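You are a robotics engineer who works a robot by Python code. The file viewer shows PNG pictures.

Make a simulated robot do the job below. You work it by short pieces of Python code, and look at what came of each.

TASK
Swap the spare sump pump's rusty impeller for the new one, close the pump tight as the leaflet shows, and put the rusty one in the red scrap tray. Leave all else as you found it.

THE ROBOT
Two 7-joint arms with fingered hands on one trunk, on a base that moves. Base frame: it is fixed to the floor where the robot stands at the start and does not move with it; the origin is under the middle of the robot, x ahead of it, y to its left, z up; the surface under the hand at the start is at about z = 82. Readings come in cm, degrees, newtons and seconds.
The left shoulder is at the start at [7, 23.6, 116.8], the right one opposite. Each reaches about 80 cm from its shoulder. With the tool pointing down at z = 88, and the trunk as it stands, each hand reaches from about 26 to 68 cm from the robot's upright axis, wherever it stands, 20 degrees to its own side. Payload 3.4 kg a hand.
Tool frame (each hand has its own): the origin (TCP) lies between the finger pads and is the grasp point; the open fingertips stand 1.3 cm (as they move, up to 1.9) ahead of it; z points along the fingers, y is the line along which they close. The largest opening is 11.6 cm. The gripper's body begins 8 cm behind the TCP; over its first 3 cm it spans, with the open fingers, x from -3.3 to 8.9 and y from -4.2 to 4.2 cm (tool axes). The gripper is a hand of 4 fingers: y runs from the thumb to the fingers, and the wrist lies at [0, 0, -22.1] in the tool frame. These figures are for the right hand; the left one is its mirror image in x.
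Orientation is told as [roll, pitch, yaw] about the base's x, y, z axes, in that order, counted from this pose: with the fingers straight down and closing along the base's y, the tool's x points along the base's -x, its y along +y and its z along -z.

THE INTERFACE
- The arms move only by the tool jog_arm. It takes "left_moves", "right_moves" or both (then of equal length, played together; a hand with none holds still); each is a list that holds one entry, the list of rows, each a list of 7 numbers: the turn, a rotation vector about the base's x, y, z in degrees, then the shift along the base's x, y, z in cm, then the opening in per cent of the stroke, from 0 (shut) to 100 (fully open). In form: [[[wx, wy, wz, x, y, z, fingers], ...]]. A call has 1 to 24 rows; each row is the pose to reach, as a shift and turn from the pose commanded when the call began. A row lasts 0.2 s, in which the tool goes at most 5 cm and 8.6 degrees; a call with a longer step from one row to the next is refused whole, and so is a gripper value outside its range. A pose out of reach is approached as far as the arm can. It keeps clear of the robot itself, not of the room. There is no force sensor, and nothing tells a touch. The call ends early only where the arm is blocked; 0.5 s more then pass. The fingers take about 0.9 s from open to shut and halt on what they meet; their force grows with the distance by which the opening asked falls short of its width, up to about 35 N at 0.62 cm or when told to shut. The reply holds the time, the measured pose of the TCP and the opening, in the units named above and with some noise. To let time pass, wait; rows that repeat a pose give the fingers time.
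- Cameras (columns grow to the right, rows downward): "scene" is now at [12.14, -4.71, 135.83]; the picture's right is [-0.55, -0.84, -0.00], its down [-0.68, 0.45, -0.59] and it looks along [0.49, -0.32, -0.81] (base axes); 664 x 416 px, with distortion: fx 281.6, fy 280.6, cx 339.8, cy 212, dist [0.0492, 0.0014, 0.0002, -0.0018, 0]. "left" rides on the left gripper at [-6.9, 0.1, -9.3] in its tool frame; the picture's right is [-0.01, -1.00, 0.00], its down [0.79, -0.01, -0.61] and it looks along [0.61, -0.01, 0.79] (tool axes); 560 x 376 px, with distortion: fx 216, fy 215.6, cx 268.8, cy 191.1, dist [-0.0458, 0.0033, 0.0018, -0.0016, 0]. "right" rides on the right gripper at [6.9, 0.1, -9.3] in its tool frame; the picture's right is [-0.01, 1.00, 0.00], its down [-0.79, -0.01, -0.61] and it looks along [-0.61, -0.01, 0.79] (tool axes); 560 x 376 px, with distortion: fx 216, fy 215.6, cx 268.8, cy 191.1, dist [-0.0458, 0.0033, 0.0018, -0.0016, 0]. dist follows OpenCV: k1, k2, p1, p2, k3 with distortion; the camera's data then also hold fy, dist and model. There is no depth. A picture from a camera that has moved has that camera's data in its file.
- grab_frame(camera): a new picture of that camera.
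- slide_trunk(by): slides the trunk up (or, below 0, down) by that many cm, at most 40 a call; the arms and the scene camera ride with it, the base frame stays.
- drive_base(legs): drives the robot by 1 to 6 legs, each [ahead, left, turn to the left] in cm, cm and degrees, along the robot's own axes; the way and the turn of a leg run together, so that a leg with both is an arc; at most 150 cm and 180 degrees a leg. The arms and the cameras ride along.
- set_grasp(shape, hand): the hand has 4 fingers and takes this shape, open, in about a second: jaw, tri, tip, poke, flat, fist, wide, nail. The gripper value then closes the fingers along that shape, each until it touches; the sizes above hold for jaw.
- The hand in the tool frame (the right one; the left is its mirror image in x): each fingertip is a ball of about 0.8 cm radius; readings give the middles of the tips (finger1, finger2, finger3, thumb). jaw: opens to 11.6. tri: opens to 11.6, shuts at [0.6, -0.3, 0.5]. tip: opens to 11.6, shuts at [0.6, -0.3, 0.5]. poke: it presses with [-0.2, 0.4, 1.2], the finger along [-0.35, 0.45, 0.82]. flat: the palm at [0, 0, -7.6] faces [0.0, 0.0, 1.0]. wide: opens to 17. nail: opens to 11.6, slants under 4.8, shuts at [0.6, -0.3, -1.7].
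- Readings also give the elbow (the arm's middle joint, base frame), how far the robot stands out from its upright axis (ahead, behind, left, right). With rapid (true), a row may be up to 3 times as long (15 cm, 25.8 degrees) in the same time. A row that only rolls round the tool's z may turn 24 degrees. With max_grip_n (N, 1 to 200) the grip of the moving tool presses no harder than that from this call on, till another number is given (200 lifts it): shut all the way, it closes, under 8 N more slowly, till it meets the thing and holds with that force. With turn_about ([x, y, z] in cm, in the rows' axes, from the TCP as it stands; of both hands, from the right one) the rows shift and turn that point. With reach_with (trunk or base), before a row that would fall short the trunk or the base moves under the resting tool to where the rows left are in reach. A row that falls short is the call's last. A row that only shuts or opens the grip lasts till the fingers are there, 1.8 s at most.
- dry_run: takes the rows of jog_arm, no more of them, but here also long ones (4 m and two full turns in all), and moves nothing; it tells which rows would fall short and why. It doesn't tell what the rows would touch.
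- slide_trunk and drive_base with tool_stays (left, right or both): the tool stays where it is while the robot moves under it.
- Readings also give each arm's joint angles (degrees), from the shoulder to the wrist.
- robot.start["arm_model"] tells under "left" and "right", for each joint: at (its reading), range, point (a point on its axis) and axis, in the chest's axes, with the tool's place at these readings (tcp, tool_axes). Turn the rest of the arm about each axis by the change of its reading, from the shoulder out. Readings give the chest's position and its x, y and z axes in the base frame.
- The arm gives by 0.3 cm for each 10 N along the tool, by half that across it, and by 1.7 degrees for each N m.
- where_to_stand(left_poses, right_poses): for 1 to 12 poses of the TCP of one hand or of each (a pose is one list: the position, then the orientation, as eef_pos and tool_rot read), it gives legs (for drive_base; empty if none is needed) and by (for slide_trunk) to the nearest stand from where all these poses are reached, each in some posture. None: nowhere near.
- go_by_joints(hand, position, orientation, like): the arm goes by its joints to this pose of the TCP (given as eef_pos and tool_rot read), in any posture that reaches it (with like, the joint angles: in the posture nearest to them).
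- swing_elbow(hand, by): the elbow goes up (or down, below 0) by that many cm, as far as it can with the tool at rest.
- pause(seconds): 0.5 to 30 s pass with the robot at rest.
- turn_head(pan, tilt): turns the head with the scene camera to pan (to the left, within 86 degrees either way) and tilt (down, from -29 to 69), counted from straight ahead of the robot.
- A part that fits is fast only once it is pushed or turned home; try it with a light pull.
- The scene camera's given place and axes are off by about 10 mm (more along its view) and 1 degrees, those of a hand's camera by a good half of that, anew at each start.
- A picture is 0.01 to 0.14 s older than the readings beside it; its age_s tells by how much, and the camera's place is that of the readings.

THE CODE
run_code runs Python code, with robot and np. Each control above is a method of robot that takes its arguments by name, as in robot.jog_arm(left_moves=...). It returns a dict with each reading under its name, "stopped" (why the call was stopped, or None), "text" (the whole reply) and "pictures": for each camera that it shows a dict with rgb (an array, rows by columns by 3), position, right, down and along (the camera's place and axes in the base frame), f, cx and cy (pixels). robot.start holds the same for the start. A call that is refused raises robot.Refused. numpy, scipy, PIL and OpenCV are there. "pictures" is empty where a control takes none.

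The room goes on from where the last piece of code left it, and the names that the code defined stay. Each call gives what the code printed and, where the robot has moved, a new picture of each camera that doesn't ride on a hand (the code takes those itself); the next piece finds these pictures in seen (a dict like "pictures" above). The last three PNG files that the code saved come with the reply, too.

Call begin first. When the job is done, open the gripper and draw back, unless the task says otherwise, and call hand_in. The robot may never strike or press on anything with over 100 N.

Request:
begin()

```text
The code runs in /workdir/runs/start0.
t: 0.0
left_eef_pos: [41.15, -2.47, 109.29]
left_tool_rot: [0.1, 0.0, 0.0]
left_finger_gap: 11.58
left_shape: jaw
left_fingertips: [[-1.99, 6.6, 0.46], [1.93, 6.55, 0.5], [1.98, -6.58, 0.45], [-1.92, -6.54, 0.44]]
left_joint angles: [94.2, 8.9, -68.4, 89.6, -85.7, 112.2, -7.7]
left_elbow: [34.38, 25.19, 119.62]
right_eef_pos: [32.77, -40.68, 115.55]
right_tool_rot: [0.1, 0.2, 0.1]
right_finger_gap: 11.59
right_shape: jaw
right_fingertips: [[1.87, 6.59, 0.57], [-1.88, 6.6, 0.55], [-1.9, -6.59, 0.44], [1.92, -6.62, 0.51]]
right_joint angles: [23.9, 129.4, -7.0, 111.9, -48.9, 94.3, 102.6]
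right_elbow: [2.88, -44.95, 133.55]
trunk travel left (down, up): [-67.5, 26.5]
robot x, y, heading: [0.21, -0.17, 0.2]
stands out: [50.6, 26.3, 31.5, 52.3]
chest position: [0.24, -0.12, 116.93]
chest axes: [[1.0, 0.0, -0.0021], [0.0, 1.0, 0.0014], [0.0021, -0.0014, 1.0]]
head pan, tilt: [-33.3, 53.9]
at 0 s; pictures: scene
```

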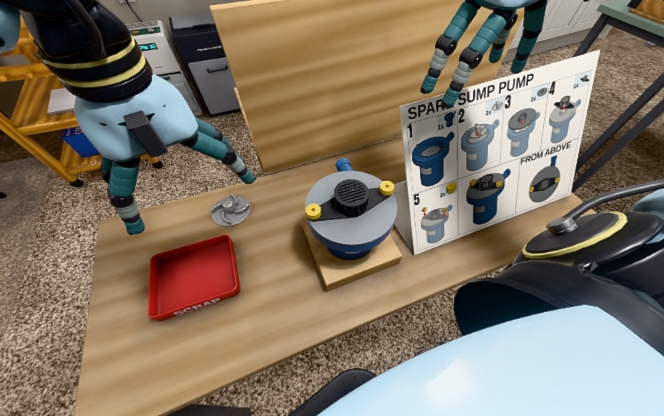

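```python
from PIL import Image
import cv2, json
print(robot.start.keys())
print(robot.start["arm_model"])
def save(p,name,scale=1,crop=None):
    im=p['rgb']
    if crop: im=im[crop[1]:crop[3],crop[0]:crop[2]]
    im=Image.fromarray(np.asarray(im).astype(np.uint8))
    if scale!=1: im=im.resize((int(im.width*scale),int(im.height*scale)),Image.LANCZOS)
    im.save(name)
r=robot.grab_frame(camera='scene'); ps=r['pictures']['scene']
print({k:v for k,v in ps.items() if k!='rgb'})
save(ps,'a.png',5,(390,40,610,270))
r=robot.grab_frame(camera='left'); pl=r['pictures']['left']; save(pl,'l.png',2)
r=robot.grab_frame(camera='right'); pr=r['pictures']['right']; save(pr,'r.png',2)
print(r['text'])
```

```text
dict_keys(['stopped', 'text', 't', 'left_eef_pos', 'left_tool_rot', 'left_finger_gap', 'left_shape', 'left_fingertips', 'left_joint angles', 'left_elbow', 'right_eef_pos', 'right_tool_rot', 'right_finger_gap', 'right_shape', 'right_fingertips', 'right_joint angles', 'right_elbow', 'trunk travel left (down, up)', 'robot x, y, heading', 'stands out', 'chest position', 'chest axes', 'head pan, tilt', 'pictures', 'arm_model'])
{'left': {'at': [94.24, 8.89, -68.38, 89.6, -85.71, 112.21, -7.65], 'range': [[-66.0, 170.0], [-23.0, 147.0], [-147.0, 147.0], [2.0, 144.0], [-164.0, 164.0], [-115.0, 115.0], [-172.0, 172.0]], 'point': [[6.76, 17.09, 0.0], [6.76, 23.78, -0.01], [14.84, 25.05, 0.6], [34.03, 25.38, 3.13], [38.04, 16.93, 7.02], [40.56, -1.99, 14.87], [40.58, -2.0, 9.37]], 'axis': [[0.0, -1.0, 0.0014], [-0.0761, 0.0014, 0.9971], [-0.9851, -0.1547, -0.0749], [0.1275, -0.3653, -0.9221], [-0.1221, 0.9168, -0.3801], [0.9911, 0.1333, 0.003], [-0.0033, 0.0019, 1.0]], 'slides': [False, False, False, False, False, False, False], 'tcp': [40.63, -2.03, -7.27], 'tool_axes': [[-1.0, -0.0001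, -0.0033], [-0.0001, 1.0, -0.0019], [0.0033, -0.0019, -1.0]]}, 'right': {'at': [23.92, 129.37, -7.02, 111.92, -48.9, 94.35, 102.56], 'range': [[-66.0, 170.0], [-23.0, 147.0], [-147.0, 147.0], [2.0, 144.0], [-164.0, 164.0], [-115.0, 115.0], [-172.0, 172.0]], 'point': [[6.76, -16.75, 0.05], [6.76, -23.44, 0.06], [4.64, -29.78, 4.82], [2.4, -44.78, 16.84], [12.17, -44.81, 19.49], [32.26, -40.34, 21.11], [32.27, -40.35, 15.61]], 'axis': [[0.0, -1.0, 0.0014], [-0.9133, -0.0006, -0.4073], [-0.2584, -0.7723, 0.5804], [-0.201, 0.6306, 0.7496], [0.973, 0.2169, 0.0784], [-0.2174, 0.9761, -0.0025], [0.0031, -0.0019, -1.0]], 'slides': [False, False, False, False, False, False, False], 'tcp': [32.33, -40.38, -1.03], 'tool_axes': [[-1.0, 0.0001, -0.0031], [0.0001, 1.0, -0.0019], [0.0031, -0.0019, -1.0]]}}
{'position': array([ 12.14,  -4.71, 135.83]), 'right': array([-5.495e-01, -8.355e-01, -1.000e-04]), 'down': array([-0.6764,  0.445 , -0.5869]), 'along': array([ 0.4903, -0.3225, -0.8097]), 'f': 281.6, 'cx': 339.8, 'cy': 212.0, 'fy': 280.6, 'dist': array([ 0.0492,  0.0014,  0.0002, -0.0018,  0.    ]), 'model': 'radial', 'age_s': 0.021}
taken
at 0 s; pictures: a.png, l.png, r.png
```

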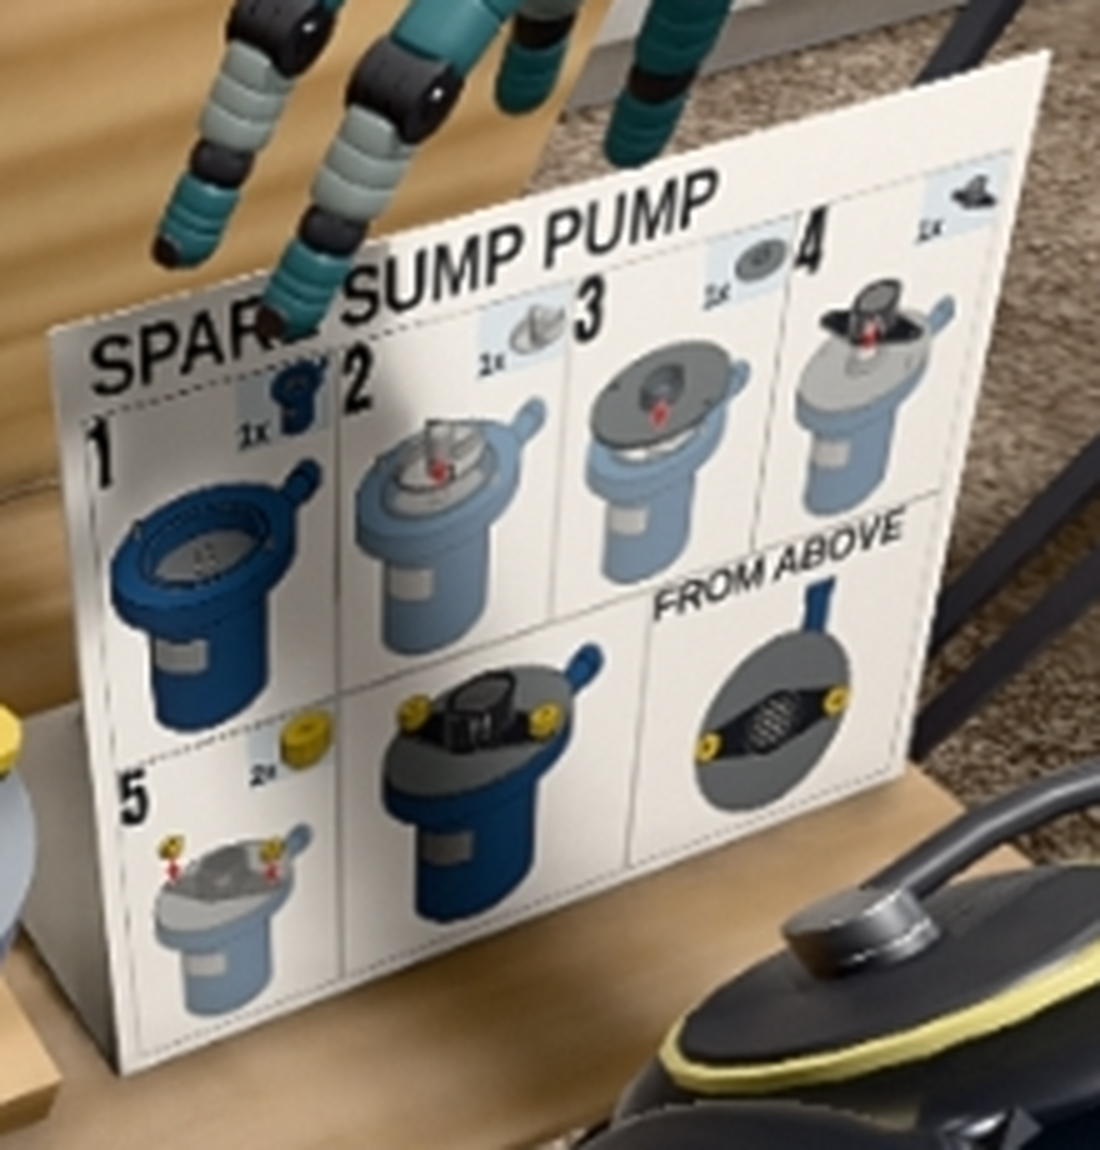

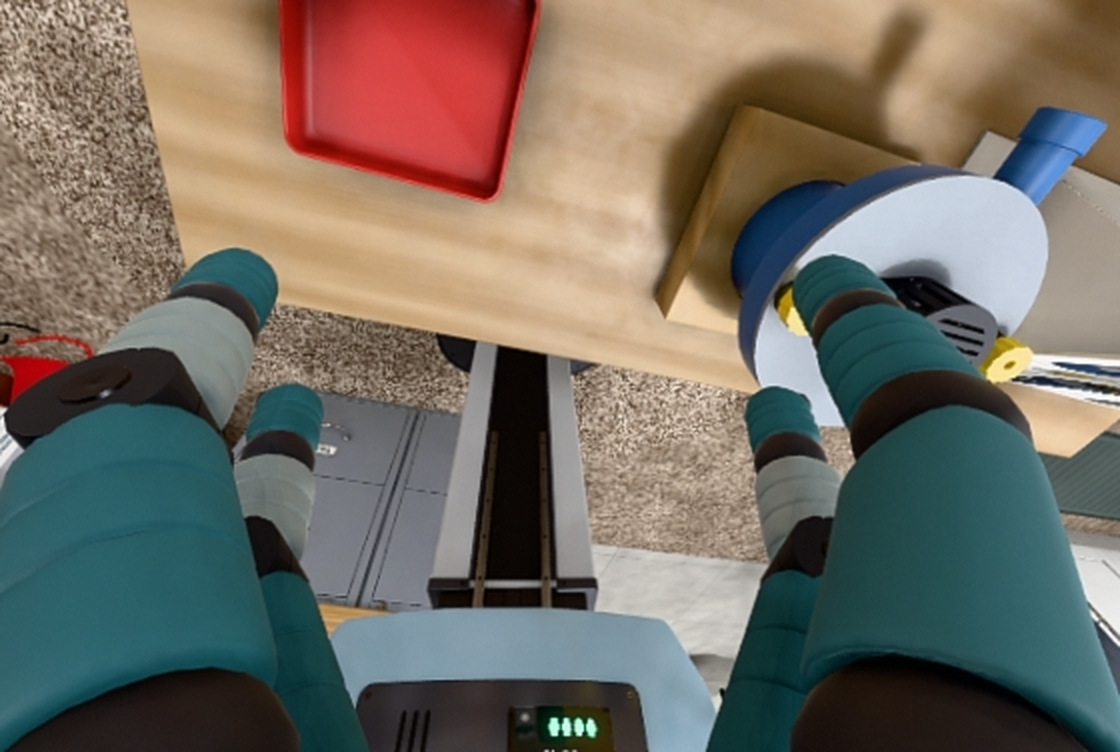

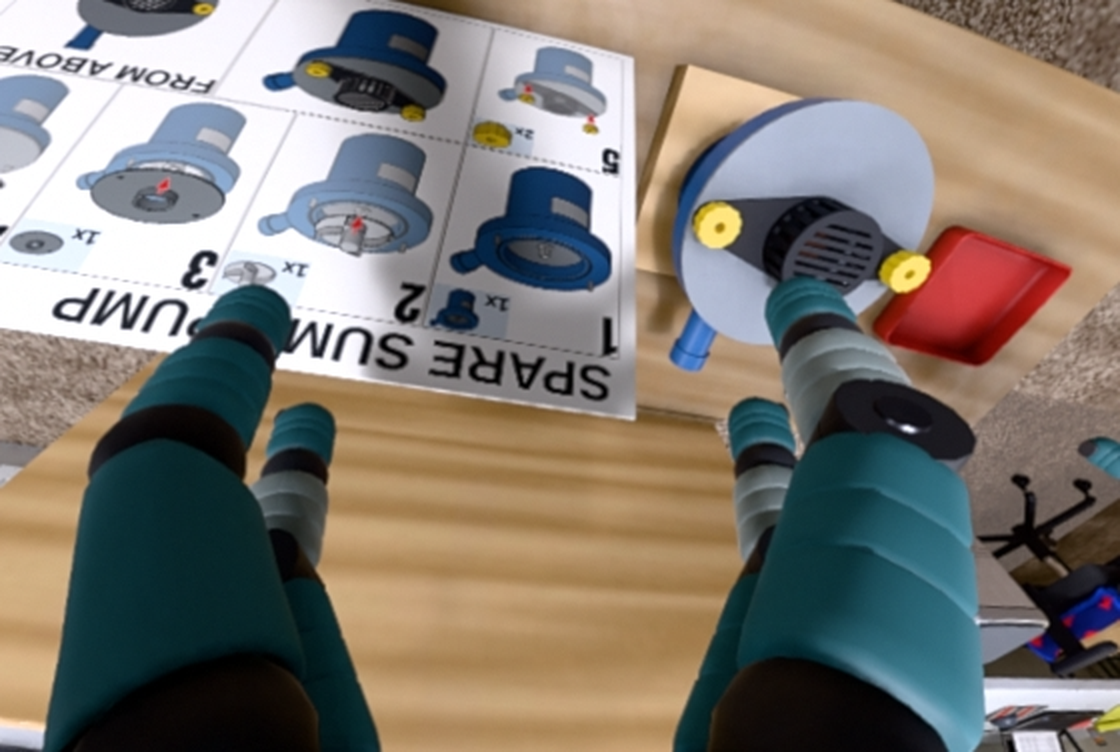

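```python
from scipy.spatial.transform import Rotation as Rot
np.set_printoptions(precision=2,suppress=True,linewidth=160)
def K(p): return np.array([[p['f'],0,p['cx']],[0,p['fy'],p['cy']],[0,0,1.]])
def RC(p):
    M=np.array([p['right'],p['down'],p['along']],float)
    u,s,vt=np.linalg.svd(M); return u@vt
def ray(p,uv):
    n=cv2.undistortPoints(np.array(uv,float).reshape(1,1,2),K(p),np.array(p['dist'],float)).ravel()
    d=RC(p).T@np.array([n[0],n[1],1.]); return np.array(p['position'],float),d/np.linalg.norm(d)
def onz(p,uv,z):
    o,d=ray(p,uv); return o+d*(z-o[2])/d[2]
def proj(p,X):
    X=np.array(X,float).reshape(-1,3)
    Xc=(X-np.array(p['position']))@RC(p).T
    return cv2.projectPoints(Xc,np.zeros(3),np.zeros(3),K(p),np.array(p['dist'],float))[0].reshape(-1,2)
def tri(*obs):
    A=np.zeros((3,3));b=np.zeros(3);L=[]
    for p,uv in obs:
        o,d=ray(p,uv);M=np.eye(3)-np.outer(d,d);A+=M;b+=M@o;L.append((o,M))
    X=np.linalg.solve(A,b); return X,[round(float(np.linalg.norm(M@(X-o))),2) for o,M in L]
print(tri((ps,(313.5,210)),(pr,(452.5,135.5))))
print(tri((ps,(387,187)),(pr,(358.5,112.5)),(pl,(505,180))))
print('strainer',tri((ps,(351,191)),(pr,(418,123))))
for n,uv in dict(imp=(230,211),tray1=(150,320),tray2=(240,293),tray3=(231,236),tray4=(151,257),t1=(99,222),t2=(75,415),t3=(590,210),leaf1=(414,254),leaf2=(572,193),back=(263,174),blk=(325,290),blk2=(402,260)).items(): print(n,onz(ps,uv,82))
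save(ps,'a.png',6,(190,140,420,300))
save(pr,'r.png',4,(0,0,330,220))
```

```text
(array([ 37.18, -16.22,  98.43]), [0.28, 0.28])
(array([ 34.52, -29.84,  98.66]), [0.47, 0.52, 0.56])
strainer (array([ 35.38, -22.77, 100.27]), [0.74, 0.74])
imp [59.14 -4.8  82.  ]
tray1 [43.36 15.65 82.  ]
tray2 [39.12  0.63 82.  ]
tray3 [52.44 -2.52 82.  ]
tray4 [56.55 12.79 82.  ]
t1 [71.81 19.99 82.  ]
t2 [35.1  27.13 82.  ]
t3 [ 13.63 -74.5   82.  ]
leaf1 [ 26.85 -33.24  82.  ]
leaf2 [ 18.71 -76.05  82.  ]
back [ 65.96 -16.2   82.  ]
blk [ 30.51 -13.33  82.  ]
blk2 [ 27.16 -30.19  82.  ]
at 0 s; pictures: a.png, r.png
```

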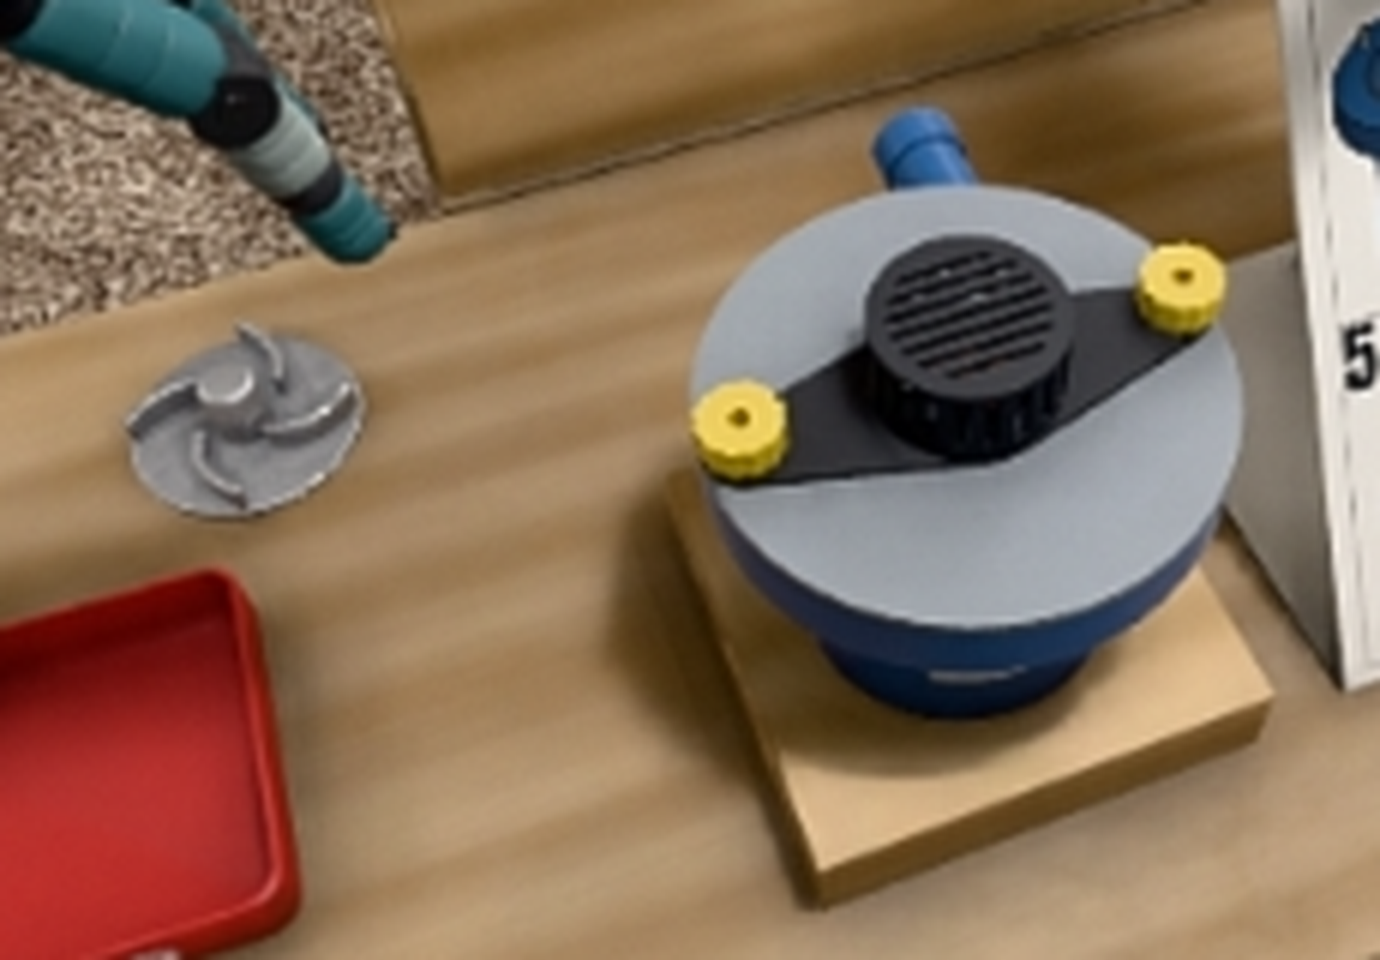

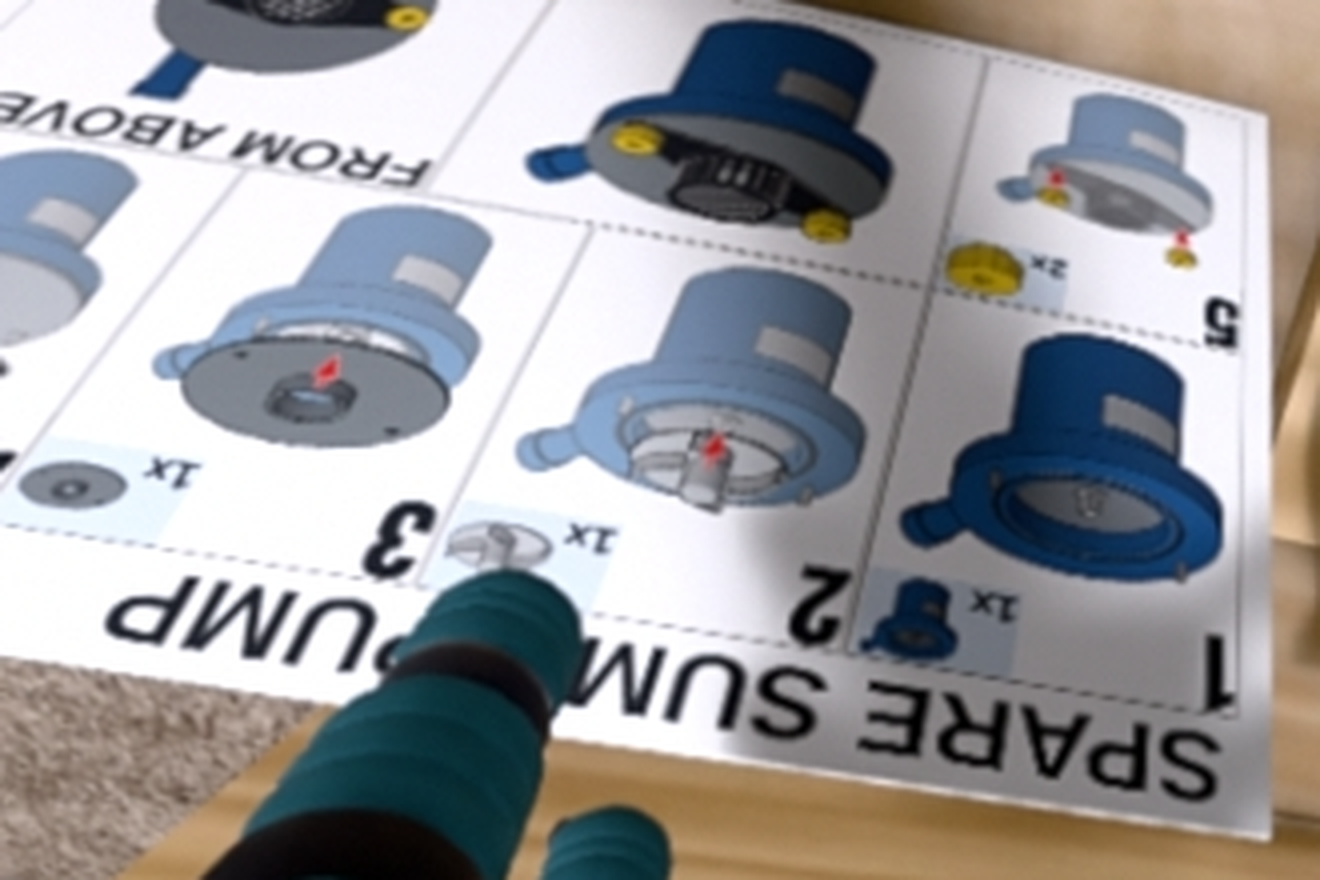

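```python
TL=tri((ps,(400,106)),(pr,(317.5,209.5)));BL=tri((ps,(414.5,254.5)),(pr,(317,28)))
print(TL,BL)
TR=onz(ps,(600,50),TL[0][2]);BR=onz(ps,(572,193),BL[0][2]);print(TR,BR)
def rectify(p,O,U,V,W,H):
    u,v=np.meshgrid(np.linspace(0,1,W),np.linspace(0,1,H))
    X=O+u[...,None]*U+v[...,None]*V
    m=proj(p,X.reshape(-1,3)).reshape(H,W,2).astype(np.float32)
    return cv2.remap(np.asarray(p['rgb']),m[...,0],m[...,1],cv2.INTER_CUBIC)
O=TL[0];U=TR-O;V=BL[0]-O
print(np.linalg.norm(U),np.linalg.norm(V))
Image.fromarray(rectify(pr,O,U,V,1400,1000)).save('r.png')
Image.fromarray(rectify(ps,O,U,V,1400,1000)).save('a.png')
```

```text
(array([ 41.21, -35.77, 108.24]), [0.19, 0.19]) (array([ 25.92, -32.87,  83.06]), [0.52, 0.52])
[ 33.54 -78.47 108.24] [ 18.58 -74.65  83.06]
43.38936772778841 29.600901398769743
at 0 s; pictures: r.png, a.png
```

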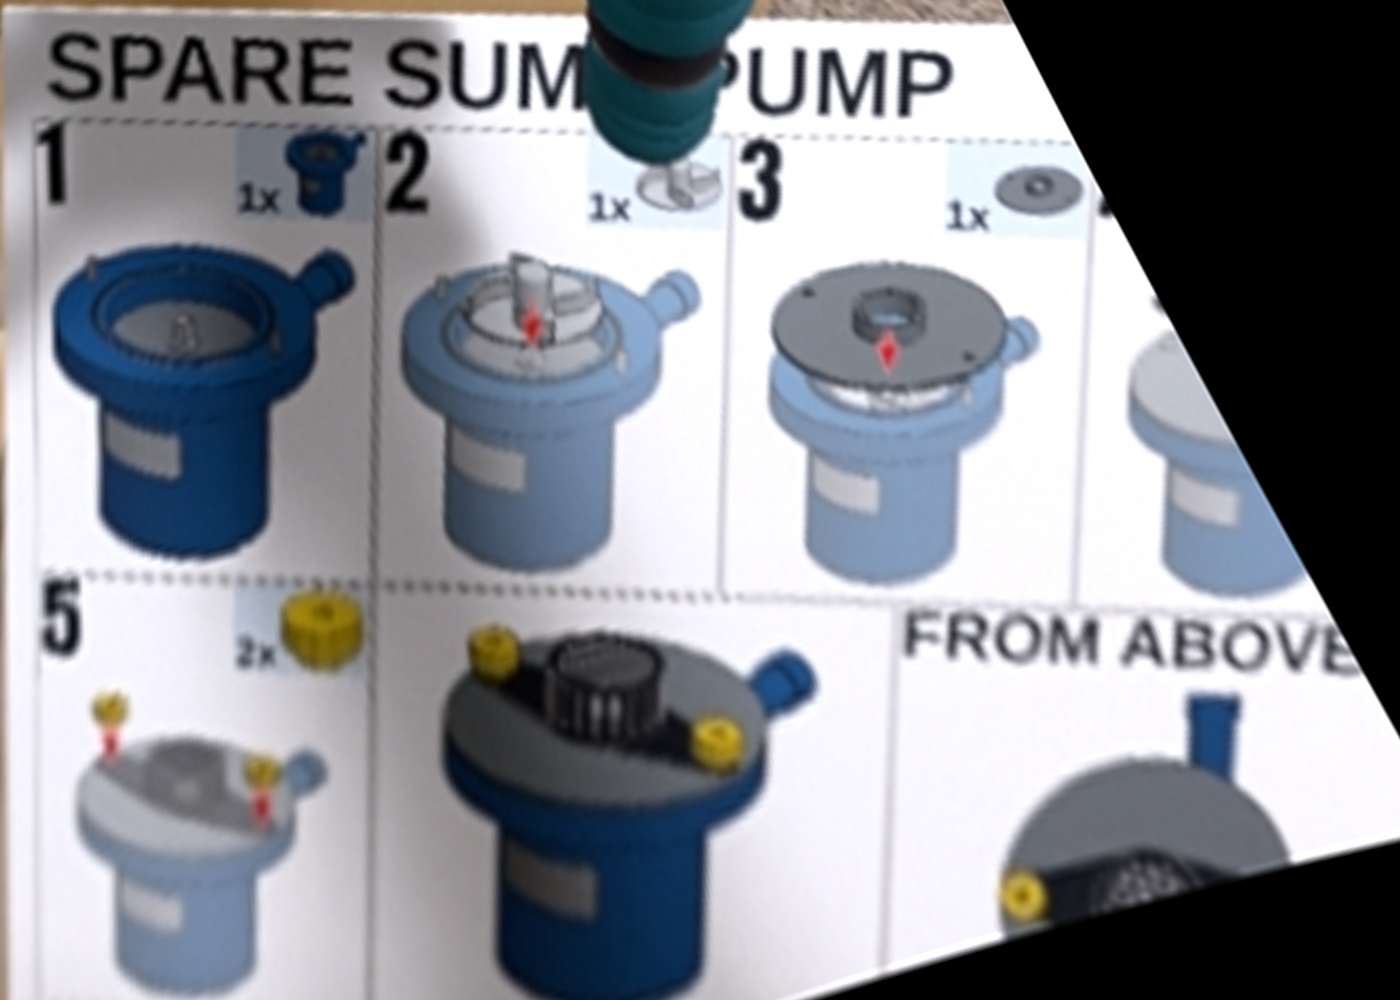

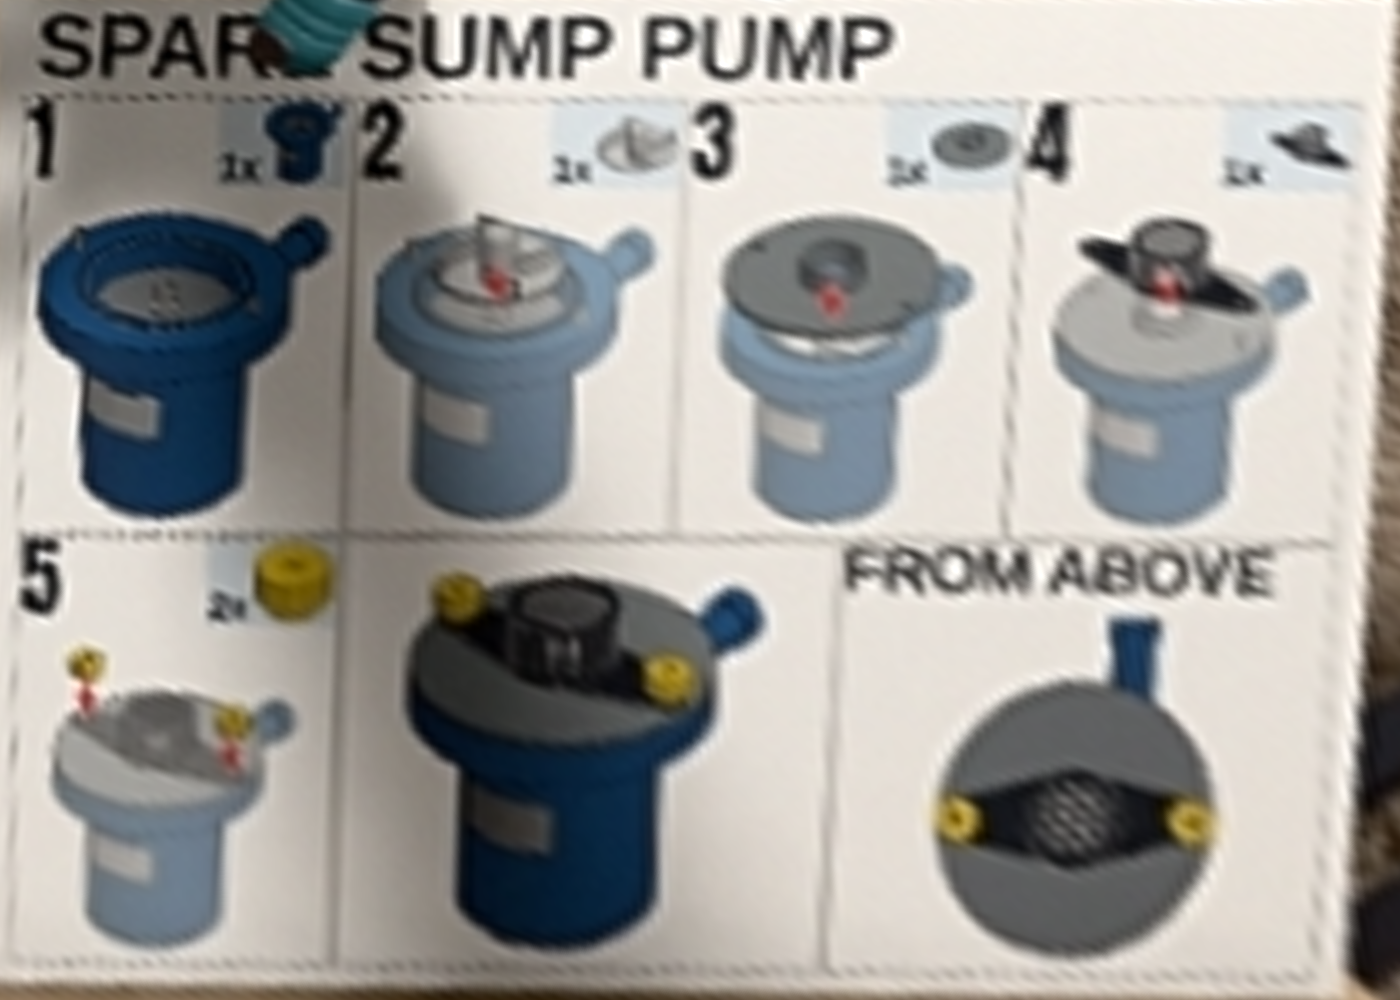

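```python
R0=np.diag([-1.,1,-1])
def Rm(rpy): return Rot.from_euler('xyz',rpy,degrees=True).as_matrix()@R0
def rpy(R): return Rot.from_matrix(R@R0.T).as_euler('xyz',degrees=True)
S=dict(robot.start)
G={'left':100.,'right':100.}
def upd(r):
    for k,v in r.items():
        if k not in('pictures',): S[k]=v
    if r.get('stopped'): print('STOPPED:',r['stopped'])
    return r
def pose(h): return np.array(S[h+'_eef_pos'],float),Rm(S[h+'_tool_rot'])
def st(h): print(h,'pos',S[h+'_eef_pos'],'rot',S[h+'_tool_rot'],'gap',S[h+'_finger_gap'],'j',S[h+'_joint angles'])
def jog(h,rows,**kw):
    rows=[[float(x) for x in r] for r in rows]
    r=upd(robot.jog_arm(**{h+'_moves':[rows]},**kw)); 
    if not r.get('stopped'): G[h]=rows[-1][6]
    return r
def grip(h,g,n=1,**kw):
    r=jog(h,[[0,0,0,0,0,0,g]]*n,**kw); G[h]=g; return r
def tips(h): return np.array(S[h+'_fingertips'],float)
for sh in ['jaw','tri','tip']:
    upd(robot.set_grasp(shape=sh,hand='right'))
    for g in [100,50,35,22,10,0]:
        r=grip('right',g); print(sh,g,S['right_finger_gap'],S['right_fingertips'])
    grip('right',25)
    save(robot.grab_frame(camera='right')['pictures']['right'],sh+'.png',1.5)
print(r['text'])
```

```text
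jaw 100 11.59 [[1.87, 6.59, 0.57], [-1.88, 6.6, 0.55], [-1.9, -6.59, 0.44], [1.92, -6.62, 0.51]]
jaw 50 5.74 [[1.84, 3.73, 0.46], [-1.95, 3.74, 0.46], [-1.91, -3.71, 0.49], [1.93, -3.72, 0.5]]
jaw 35 4.09 [[1.83, 2.76, 0.44], [-1.86, 2.76, 0.42], [-1.92, -2.75, 0.41], [1.94, -2.77, 0.38]]
jaw 22 2.41 [[1.92, 1.88, 0.41], [-1.89, 1.97, 0.4], [-1.91, -1.94, 0.44], [1.82, -1.92, 0.5]]
jaw 10 1.23 [[1.98, 1.11, 0.3], [-1.87, 1.1, 0.25], [-1.86, -1.09, 0.31], [1.87, -1.15, 0.32]]
jaw 0 0.0 [[1.96, 0.61, 0.44], [-1.86, 0.52, 0.44], [-1.85, -0.57, 0.43], [1.95, -0.3, 0.4]]
tri 100 11.55 [[1.84, 6.57, 0.53], [-1.87, 6.61, 0.47], [-1.89, -6.6, 0.5], [1.85, -6.61, 0.54]]
tri 50 5.72 [[1.93, 3.71, 0.54], [-2.01, 3.66, 0.51], [-1.83, -3.67, 0.54], [1.92, -3.65, 0.4]]
tri 35 3.96 [[1.91, 2.72, 0.35], [-1.89, 2.79, 0.4], [-1.9, -2.76, 0.4], [1.88, -2.84, 0.55]]
tri 22 2.15 [[1.89, 1.34, 0.22], [-1.9, 1.32, 0.09], [-1.89, -1.29, 0.24], [1.88, -1.41, 0.3]]
tri 10 1.26 [[1.92, 1.24, 0.41], [-1.9, 1.3, 0.37], [-1.98, -1.32, 0.39], [1.93, -1.43, 0.42]]
tri 0 0.0 [[1.93, 0.39, 0.47], [-1.88, 0.37, 0.26], [-1.9, -0.37, 0.36], [1.92, -0.51, 0.31]]
tip 100 11.51 [[1.95, 6.57, 0.52], [-1.88, 6.52, 0.55], [-1.83, -6.5, 0.53], [1.89, -6.6, 0.53]]
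tip 50 5.75 [[1.88, 3.71, 0.45], [-1.97, 3.77, 0.54], [-1.85, -3.71, 0.53], [1.88, -3.67, 0.51]]
tip 35 3.97 [[1.9, 2.79, 0.38], [-1.89, 2.6, 0.37], [-1.91, -2.71, 0.35], [1.9, -2.82, 0.48]]
tip 22 2.39 [[1.92, 1.96, 0.4], [-1.82, 2.01, 0.44], [-1.89, -2.02, 0.35], [1.89, -1.97, 0.49]]
tip 10 1.05 [[1.94, 1.21, 0.42], [-1.85, 1.15, 0.39], [-1.87, -1.18, 0.43], [1.9, -1.22, 0.4]]
tip 0 0.0 [[1.84, 0.49, 0.38], [-1.96, 0.48, 0.34], [-1.82, -0.46, 0.42], [1.94, -0.37, 0.27]]
t: 25.5
left_eef_pos: [41.19, -2.44, 109.3]
left_tool_rot: [0.1, 0.1, 0.0]
left_finger_gap: 11.58
left_shape: jaw
left_fingertips: [[-1.99, 6.6, 0.46], [1.93, 6.55, 0.5], [1.98, -6.58, 0.45], [-1.92, -6.54, 0.44]]
left_joint angles: [94.3, 8.9, -68.4, 89.4, -85.7, 112.3, -7.8]
left_elbow: [34.38, 25.19, 119.62]
right_eef_pos: [32.8, -40.61, 115.65]
right_tool_rot: [0.1, 0.2, 0.1]
right_finger_gap: 0.0
right_shape: tip
right_fingertips: [[1.84, 0.49, 0.38], [-1.96, 0.48, 0.34], [-1.82, -0.46, 0.42], [1.94, -0.37, 0.27]]
right_joint angles: [24.1, 129.4, -7.0, 112.1, -48.7, 94.4, 102.7]
right_elbow: [2.94, -44.97, 133.48]
right joints allow a turn about the tool's z of: [80.0, -280.0]
trunk travel left (down, up): [-67.5, 26.5]
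robot x, y, heading: [0.21, -0.17, 0.2]
stands out: [50.7, 26.3, 31.5, 52.3]
chest position: [0.24, -0.12, 116.93]
chest axes: [[1.0, 0.0, -0.0021], [0.0, 1.0, 0.0014], [0.0021, -0.0014, 1.0]]
head pan, tilt: [-33.3, 53.9]
at 27 s; pictures: scene, jaw.png, tri.png, tip.png
```

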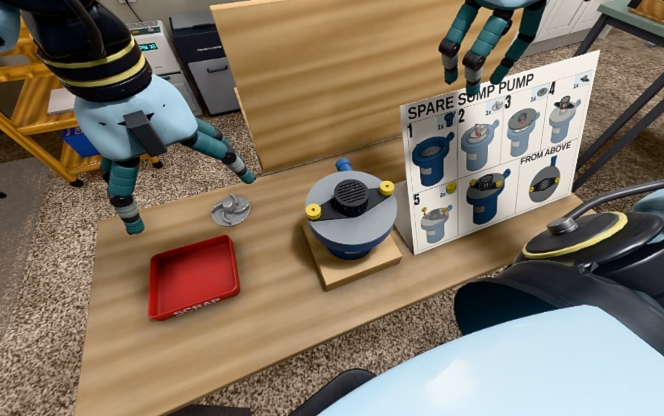

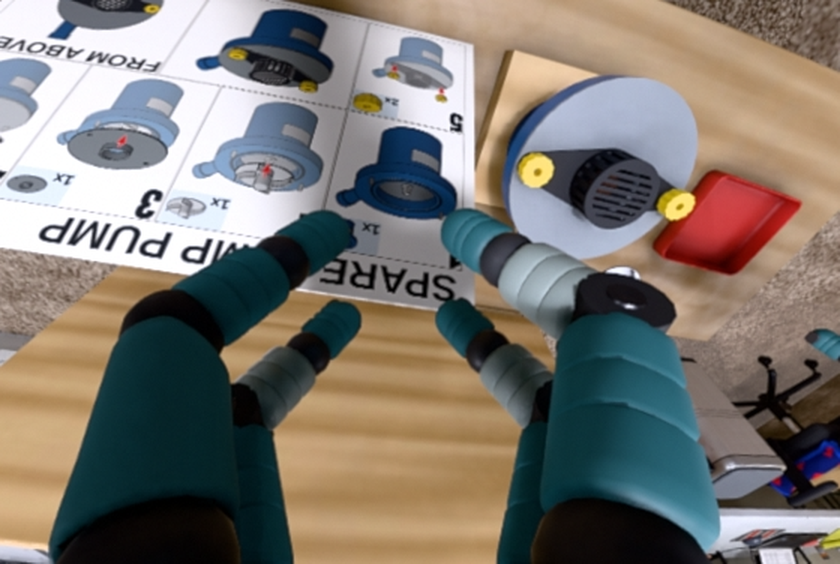

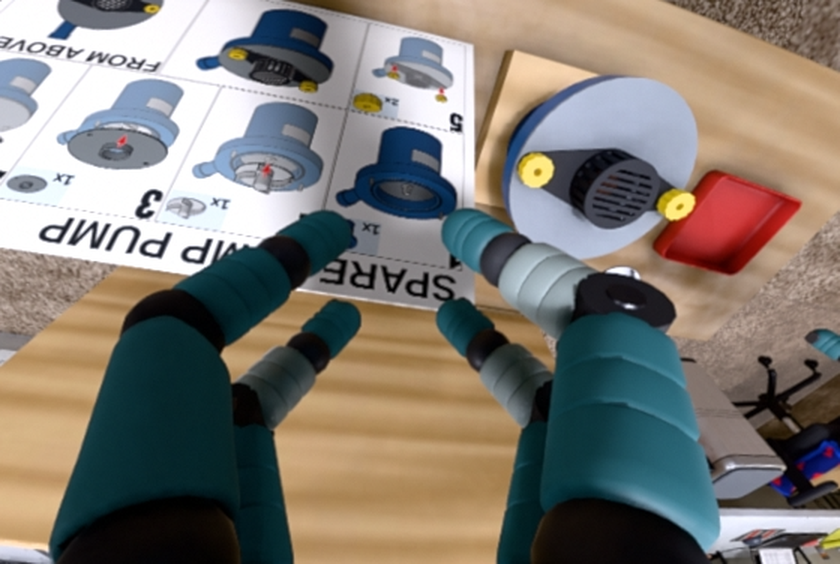

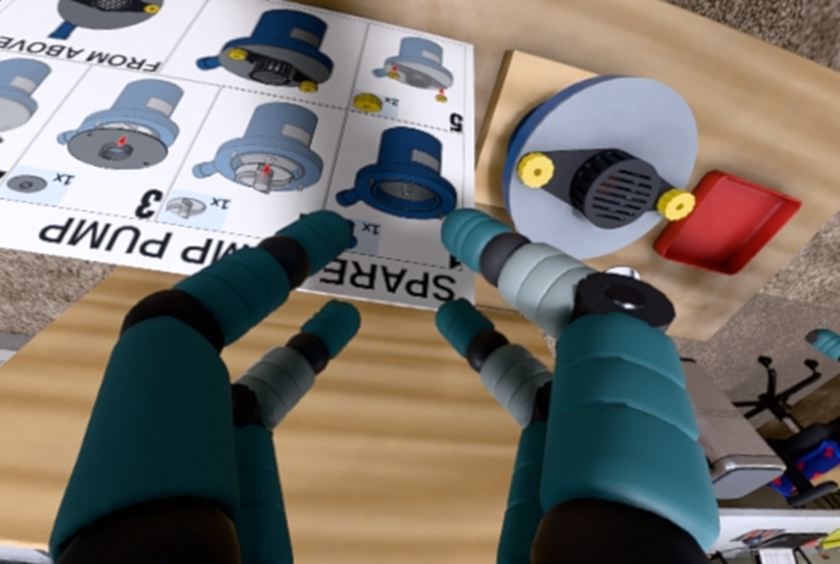

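```python
C={h:pose(h) for h in('left','right')}   # commanded pose
def rows_to(h,pos,R,g,step=3.0,astep=7.0,g0=None):
    p0,Rc=C[h]
    dp=np.array(pos,float)-p0; rv=Rot.from_matrix(R@Rc.T).as_rotvec(degrees=True)
    n=max(1,int(np.ceil(max(np.linalg.norm(dp)/step,np.linalg.norm(rv)/astep))))
    return n,dp,rv
def move(h,pos=None,rot=None,g=None,step=3.0,astep=7.0,quiet=False,**kw):
    if pos is None: pos=C[h][0].copy()
    R=C[h][1] if rot is None else (Rm(rot) if np.ndim(rot)==1 else rot)
    if g is None: g=G[h]
    while True:
        n,dp,rv=rows_to(h,pos,R,g,step,astep)
        m=min(n,24)
        rows=[list(rv*i/n)+list(dp*i/n)+[g] for i in range(1,m+1)]
        r=jog(h,rows,**kw)
        C[h]=(C[h][0]+dp*m/n,Rot.from_rotvec(rv*m/n,degrees=True).as_matrix()@C[h][1])
        if r.get('stopped') or 'short' in r['text']:
            print(r['text']); C[h]=pose(h); return False
        if m==n: break
    if not quiet: st(h)
    return True
def pic(c): 
    p=robot.grab_frame(camera=c)['pictures'][c]
    if c!='scene': p['tp'],p['tR']=pose(c)
    p['cam']=c
    return p
def dry(h,pos,rot):
    n,dp,rv=rows_to(h,pos,Rm(rot),0)
    print(pos,rot,robot.dry_run(**{h+'_moves':[[[float(x) for x in list(rv)+list(dp)+[G[h]]]]]})['text'])
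upd(robot.set_grasp(shape='jaw',hand='right'));G['right']=100
move('left',[40,22,112])
for uv in [(160,415),(300,340),(450,285),(520,250)]: print(onz(ps,uv,82))
dry('right',[59,-5,85],[0,0,0]);dry('right',[48,7,85],[0,0,0]);dry('right',[59,-5,100],[0,0,0]);dry('right',[35,-5,84],[0,0,0])
print(robot.where_to_stand(right_poses=[[59,-5,85,0,0,0],[48,7,85,0,0,0],[36,-23,98,0,0,0],[59,-5,105,0,0,0]])['text'])
p=pic('left');save(p,'l.png',2)
```

```text
left pos [39.78, 22.34, 112.2] rot [0.1, 0.1, 0.0] gap 11.58 j [111.1, 57.5, -81.6, 111.9, -68.7, 109.5, -31.0]
[27.96 17.19 82.  ]
[25.27 -4.98 82.  ]
[ 17.9  -34.51  82.  ]
[ 15.46 -52.55  82.  ]
[59, -5, 85] [0, 0, 0] right hand would fall short: row 1 (row 1: joint 1, 2 at its end (1 is at the shoulder); short by 16.6 cm and 0.0 degrees; another posture of the arm reaches the last pose; with reach_with the robot looks for a place from which the rows are in reach)
right fingertips at the last pose, as now bent (base frame): [[57.0, 1.6, 84.4], [60.8, 1.6, 84.5], [60.8, -11.6, 84.5], [57.0, -11.6, 84.5]]
[48, 7, 85] [0, 0, 0] right hand would fall short: row 1 (row 1: joint 1, 2 at its end (1 is at the shoulder); short by 20.7 cm and 0.0 degrees; another posture of the arm reaches the last pose; with reach_with the robot looks for a place from which the rows are in reach)
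right fingertips at the last pose, as now bent (base frame): [[46.0, 13.6, 84.4], [49.8, 13.6, 84.5], [49.8, 0.4, 84.5], [46.0, 0.4, 84.5]]
[59, -5, 100] [0, 0, 0] right hand would fall short: row 1 (row 1: joint 1, 2 at its end (1 is at the shoulder); short by 13.0 cm and 0.0 degrees; another posture of the arm reaches the last pose; with reach_with the robot looks for a place from which the rows are in reach)
right fingertips at the last pose, as now bent (base frame): [[57.0, 1.6, 99.4], [60.8, 1.6, 99.5], [60.8, -11.6, 99.5], [57.0, -11.6, 99.5]]
[35, -5, 84] [0, 0, 0] right hand would fall short: row 1 (row 1: joint 2, 7 at its end (1 is at the shoulder); short by 8.6 cm and 1.0 degrees; another posture of the arm reaches the last pose; with reach_with the robot looks for a place from which the rows are in reach)
right fingertips at the last pose, as now bent (base frame): [[33.0, 1.6, 83.4], [36.8, 1.6, 83.5], [36.8, -11.6, 83.5], [33.0, -11.6, 83.5]]
legs: [[0.0, 15.0, 0.0], [0.0, 0.0, 15.0]]
by: 0.0
at 31 s; pictures: scene, l.png
```

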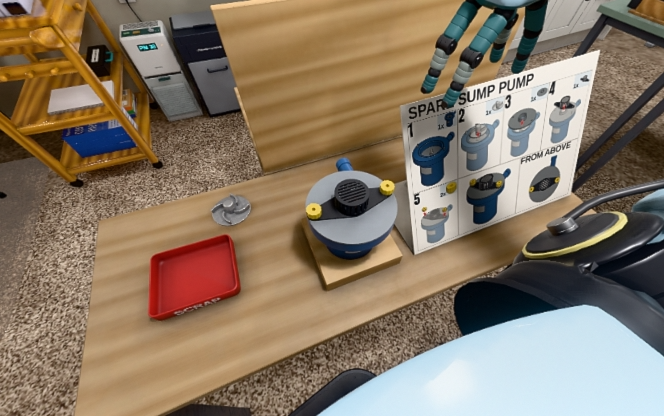

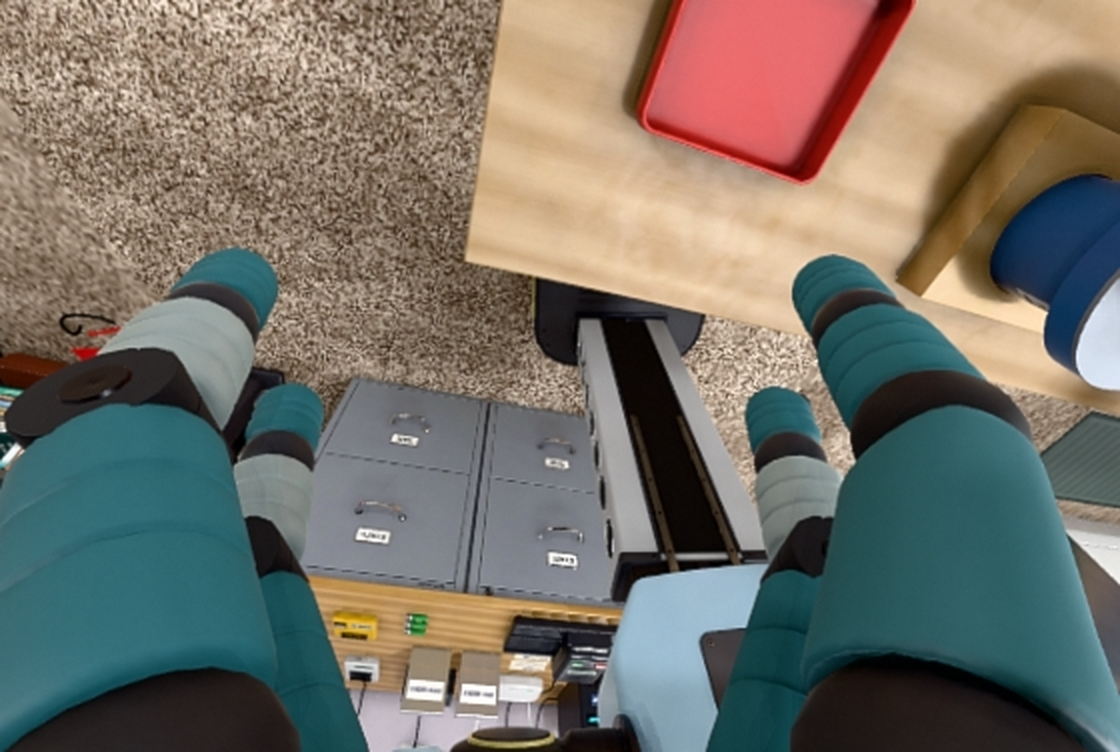

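```python
from scipy.optimize import least_squares
AM=robot.start['arm_model']
def fk(h,q):
    m=AM[h];T=np.eye(4);pts=[]
    for i in range(7):
        a=np.array(m['axis'][i]);a/=np.linalg.norm(a);p=np.array(m['point'][i])
        pts.append(T[:3,:3]@p+T[:3,3])
        R=Rot.from_rotvec(a*np.radians(q[i]-m['at'][i])).as_matrix()
        Ti=np.eye(4);Ti[:3,:3]=R;Ti[:3,3]=p-R@p;T=T@Ti
    return T[:3,:3]@np.array(m['tcp'])+T[:3,3],T[:3,:3]@np.array(m['tool_axes']).T,np.array(pts)
def ik(h,pos,rot,q0,chest,w=0.02):
    rg=np.array(AM[h]['range']);mid=rg.mean(1);hw=(rg[:,1]-rg[:,0])/2
    R=Rm(rot)
    def f(q):
        p,Rr,_=fk(h,q)
        return np.r_[p+chest-pos,Rot.from_matrix(Rr@R.T).as_rotvec(degrees=True)*0.5,w*((q-mid)/hw)[:6]**3*10]
    s=least_squares(f,np.clip(q0,rg[:,0]+1,rg[:,1]-1),bounds=(rg[:,0],rg[:,1]))
    return s.x,np.linalg.norm(s.fun[:6]),fk(h,s.x)[2][3]+chest
for dz in [0,8,15]:
    ch=np.array([0.24,-0.12,116.9+dz]);print('dz',dz)
    for P in [[36,-23,98],[36,-23,112],[59,-5,85],[48,7,88],[35,-5,84],[55,-22,84]]:
        q,e,el=ik('right',np.array(P,float),[0,0,0],np.array([70,30,-60,90,-70,80,0.]),ch)
        print(P,q.round(0),round(e,2),el.round(0))
```

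```text
dz 0
[36, -23, 98] [101.  70. -95. 131. -84.  91. 151.] 0.0 [ 19. -48. 119.]
[36, -23, 112] [128.  64. -98. 121. -62. 104. 149.] 0.0 [ 19. -47. 126.]
[59, -5, 85] [ 81.   2. -95.  41. -92.  80. 129.] 0.0 [ 34. -22. 113.]
[48, 7, 88] [ 87.  -2. -99.  66. -89.  81. 158.] 0.0 [ 34. -20. 115.]
[35, -5, 84] [  56.   30.  -78.  117. -119.   98.  172.] 0.0 [ 28. -35. 104.]
[55, -22, 84] [ 81.  38. -96.  75. -94.  77. 128.] 0.0 [ 30. -38. 113.]
dz 8
[36, -23, 98] [ 82.  70. -92. 131. -98.  85. 152.] 0.0 [ 19. -48. 123.]
[36, -23, 112] [114.  68. -97. 128. -73.  97. 151.] 0.0 [ 19. -48. 130.]
[59, -5, 85] [ 71. -10. -90.  16. -98.  73. 117.] 0.06 [ 32. -16. 116.]
[48, 7, 88] [  75.   -5.  -98.   58. -100.   77.  155.] 0.0 [ 33. -18. 118.]
[35, -5, 84] [  58.   29.  -92.  108. -122.   83.  172.] 0.0 [ 28. -34. 111.]
[55, -22, 84] [  70.   33.  -93.   66. -100.   71.  125.] 0.0 [ 30. -36. 117.]
dz 15
[36, -23, 98] [  67.   67.  -89.  126. -109.   79.  151.] 0.0 [ 19. -48. 127.]
[36, -23, 112] [ 99.  70. -95. 131. -85.  91. 151.] 0.0 [ 19. -48. 134.]
[59, -5, 85] [  64.  -12.  -90.   12. -101.   64.  116.] 2.09 [ 31. -15. 121.]
[48, 7, 88] [  65.  -10.  -96.   44. -107.   72.  149.] 0.0 [ 31. -16. 121.]
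[35, -5, 84] [  58.   25. -102.   98. -124.   71.  172.] 0.0 [ 29. -33. 118.]
[55, -22, 84] [  62.   25.  -91.   51. -102.   64.  119.] 0.0 [ 30. -33. 120.]
at 31 s; pictures: none, as the robot has not moved
```

```python
upd(robot.slide_trunk(by=6)); C={h:pose(h) for h in('left','right')}
st('right');st('left')
grip('right',30)
q,e,el=ik('right',np.array([38,-22,120.]),[0,0,0],np.array([110,68,-97,128,-73,97,151.]),np.array(S['chest position']));print(q,e,el)
r=upd(robot.go_by_joints(hand='right',position=[38,-22,120],orientation=[0,0,0],like=[float(x) for x in q]));print(r['text'])
C['right']=pose('right')
save(pic('right'),'r.png',2)
```

```text
right pos [32.72, -40.56, 121.51] rot [0.1, 0.2, 0.1] gap 11.57 j [24.0, 129.4, -7.0, 112.0, -48.8, 94.5, 102.7]
left pos [39.86, 22.3, 118.25] rot [0.1, 0.1, 0.0] gap 11.58 j [112.5, 57.7, -83.2, 112.0, -68.3, 108.9, -31.3]
[ 130.52   57.99 -100.06  113.24  -60.34  103.91  147.05] 0.0011791427067519944 [ 20.06 -45.08 133.46]
t: 37.4
left_eef_pos: [39.8, 22.35, 118.26]
left_tool_rot: [0.1, 0.1, 0.0]
left_finger_gap: 11.58
left_shape: jaw
left_fingertips: [[-1.99, 6.6, 0.46], [1.93, 6.55, 0.5], [1.98, -6.58, 0.45], [-1.92, -6.54, 0.44]]
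left_joint angles: [112.0, 57.8, -82.5, 112.2, -68.4, 109.1, -31.1]
left_elbow: [22.75, 45.33, 129.6]
right_eef_pos: [38.04, -22.01, 119.94]
right_tool_rot: [0.0, -0.2, -0.2]
right_finger_gap: 3.47
right_shape: jaw
right_fingertips: [[1.9, 2.61, 0.48], [-1.91, 2.5, 0.52], [-1.85, -2.46, 0.51], [1.9, -2.59, 0.53]]
right_joint angles: [126.9, 58.5, -95.3, 114.3, -61.4, 105.4, 149.1]
right_elbow: [20.63, -45.3, 132.8]
trunk travel left (down, up): [-73.5, 20.5]
robot x, y, heading: [0.21, -0.17, 0.2]
stands out: [49.4, 26.3, 51.9, 52.0]
chest position: [0.38, 0.06, 122.82]
chest axes: [[1.0, 0.0, -0.0023], [0.0, 1.0, 0.0001], [0.0023, -0.0001, 1.0]]
head pan, tilt: [-33.3, 53.9]
at 37 s; pictures: scene, r.png
```

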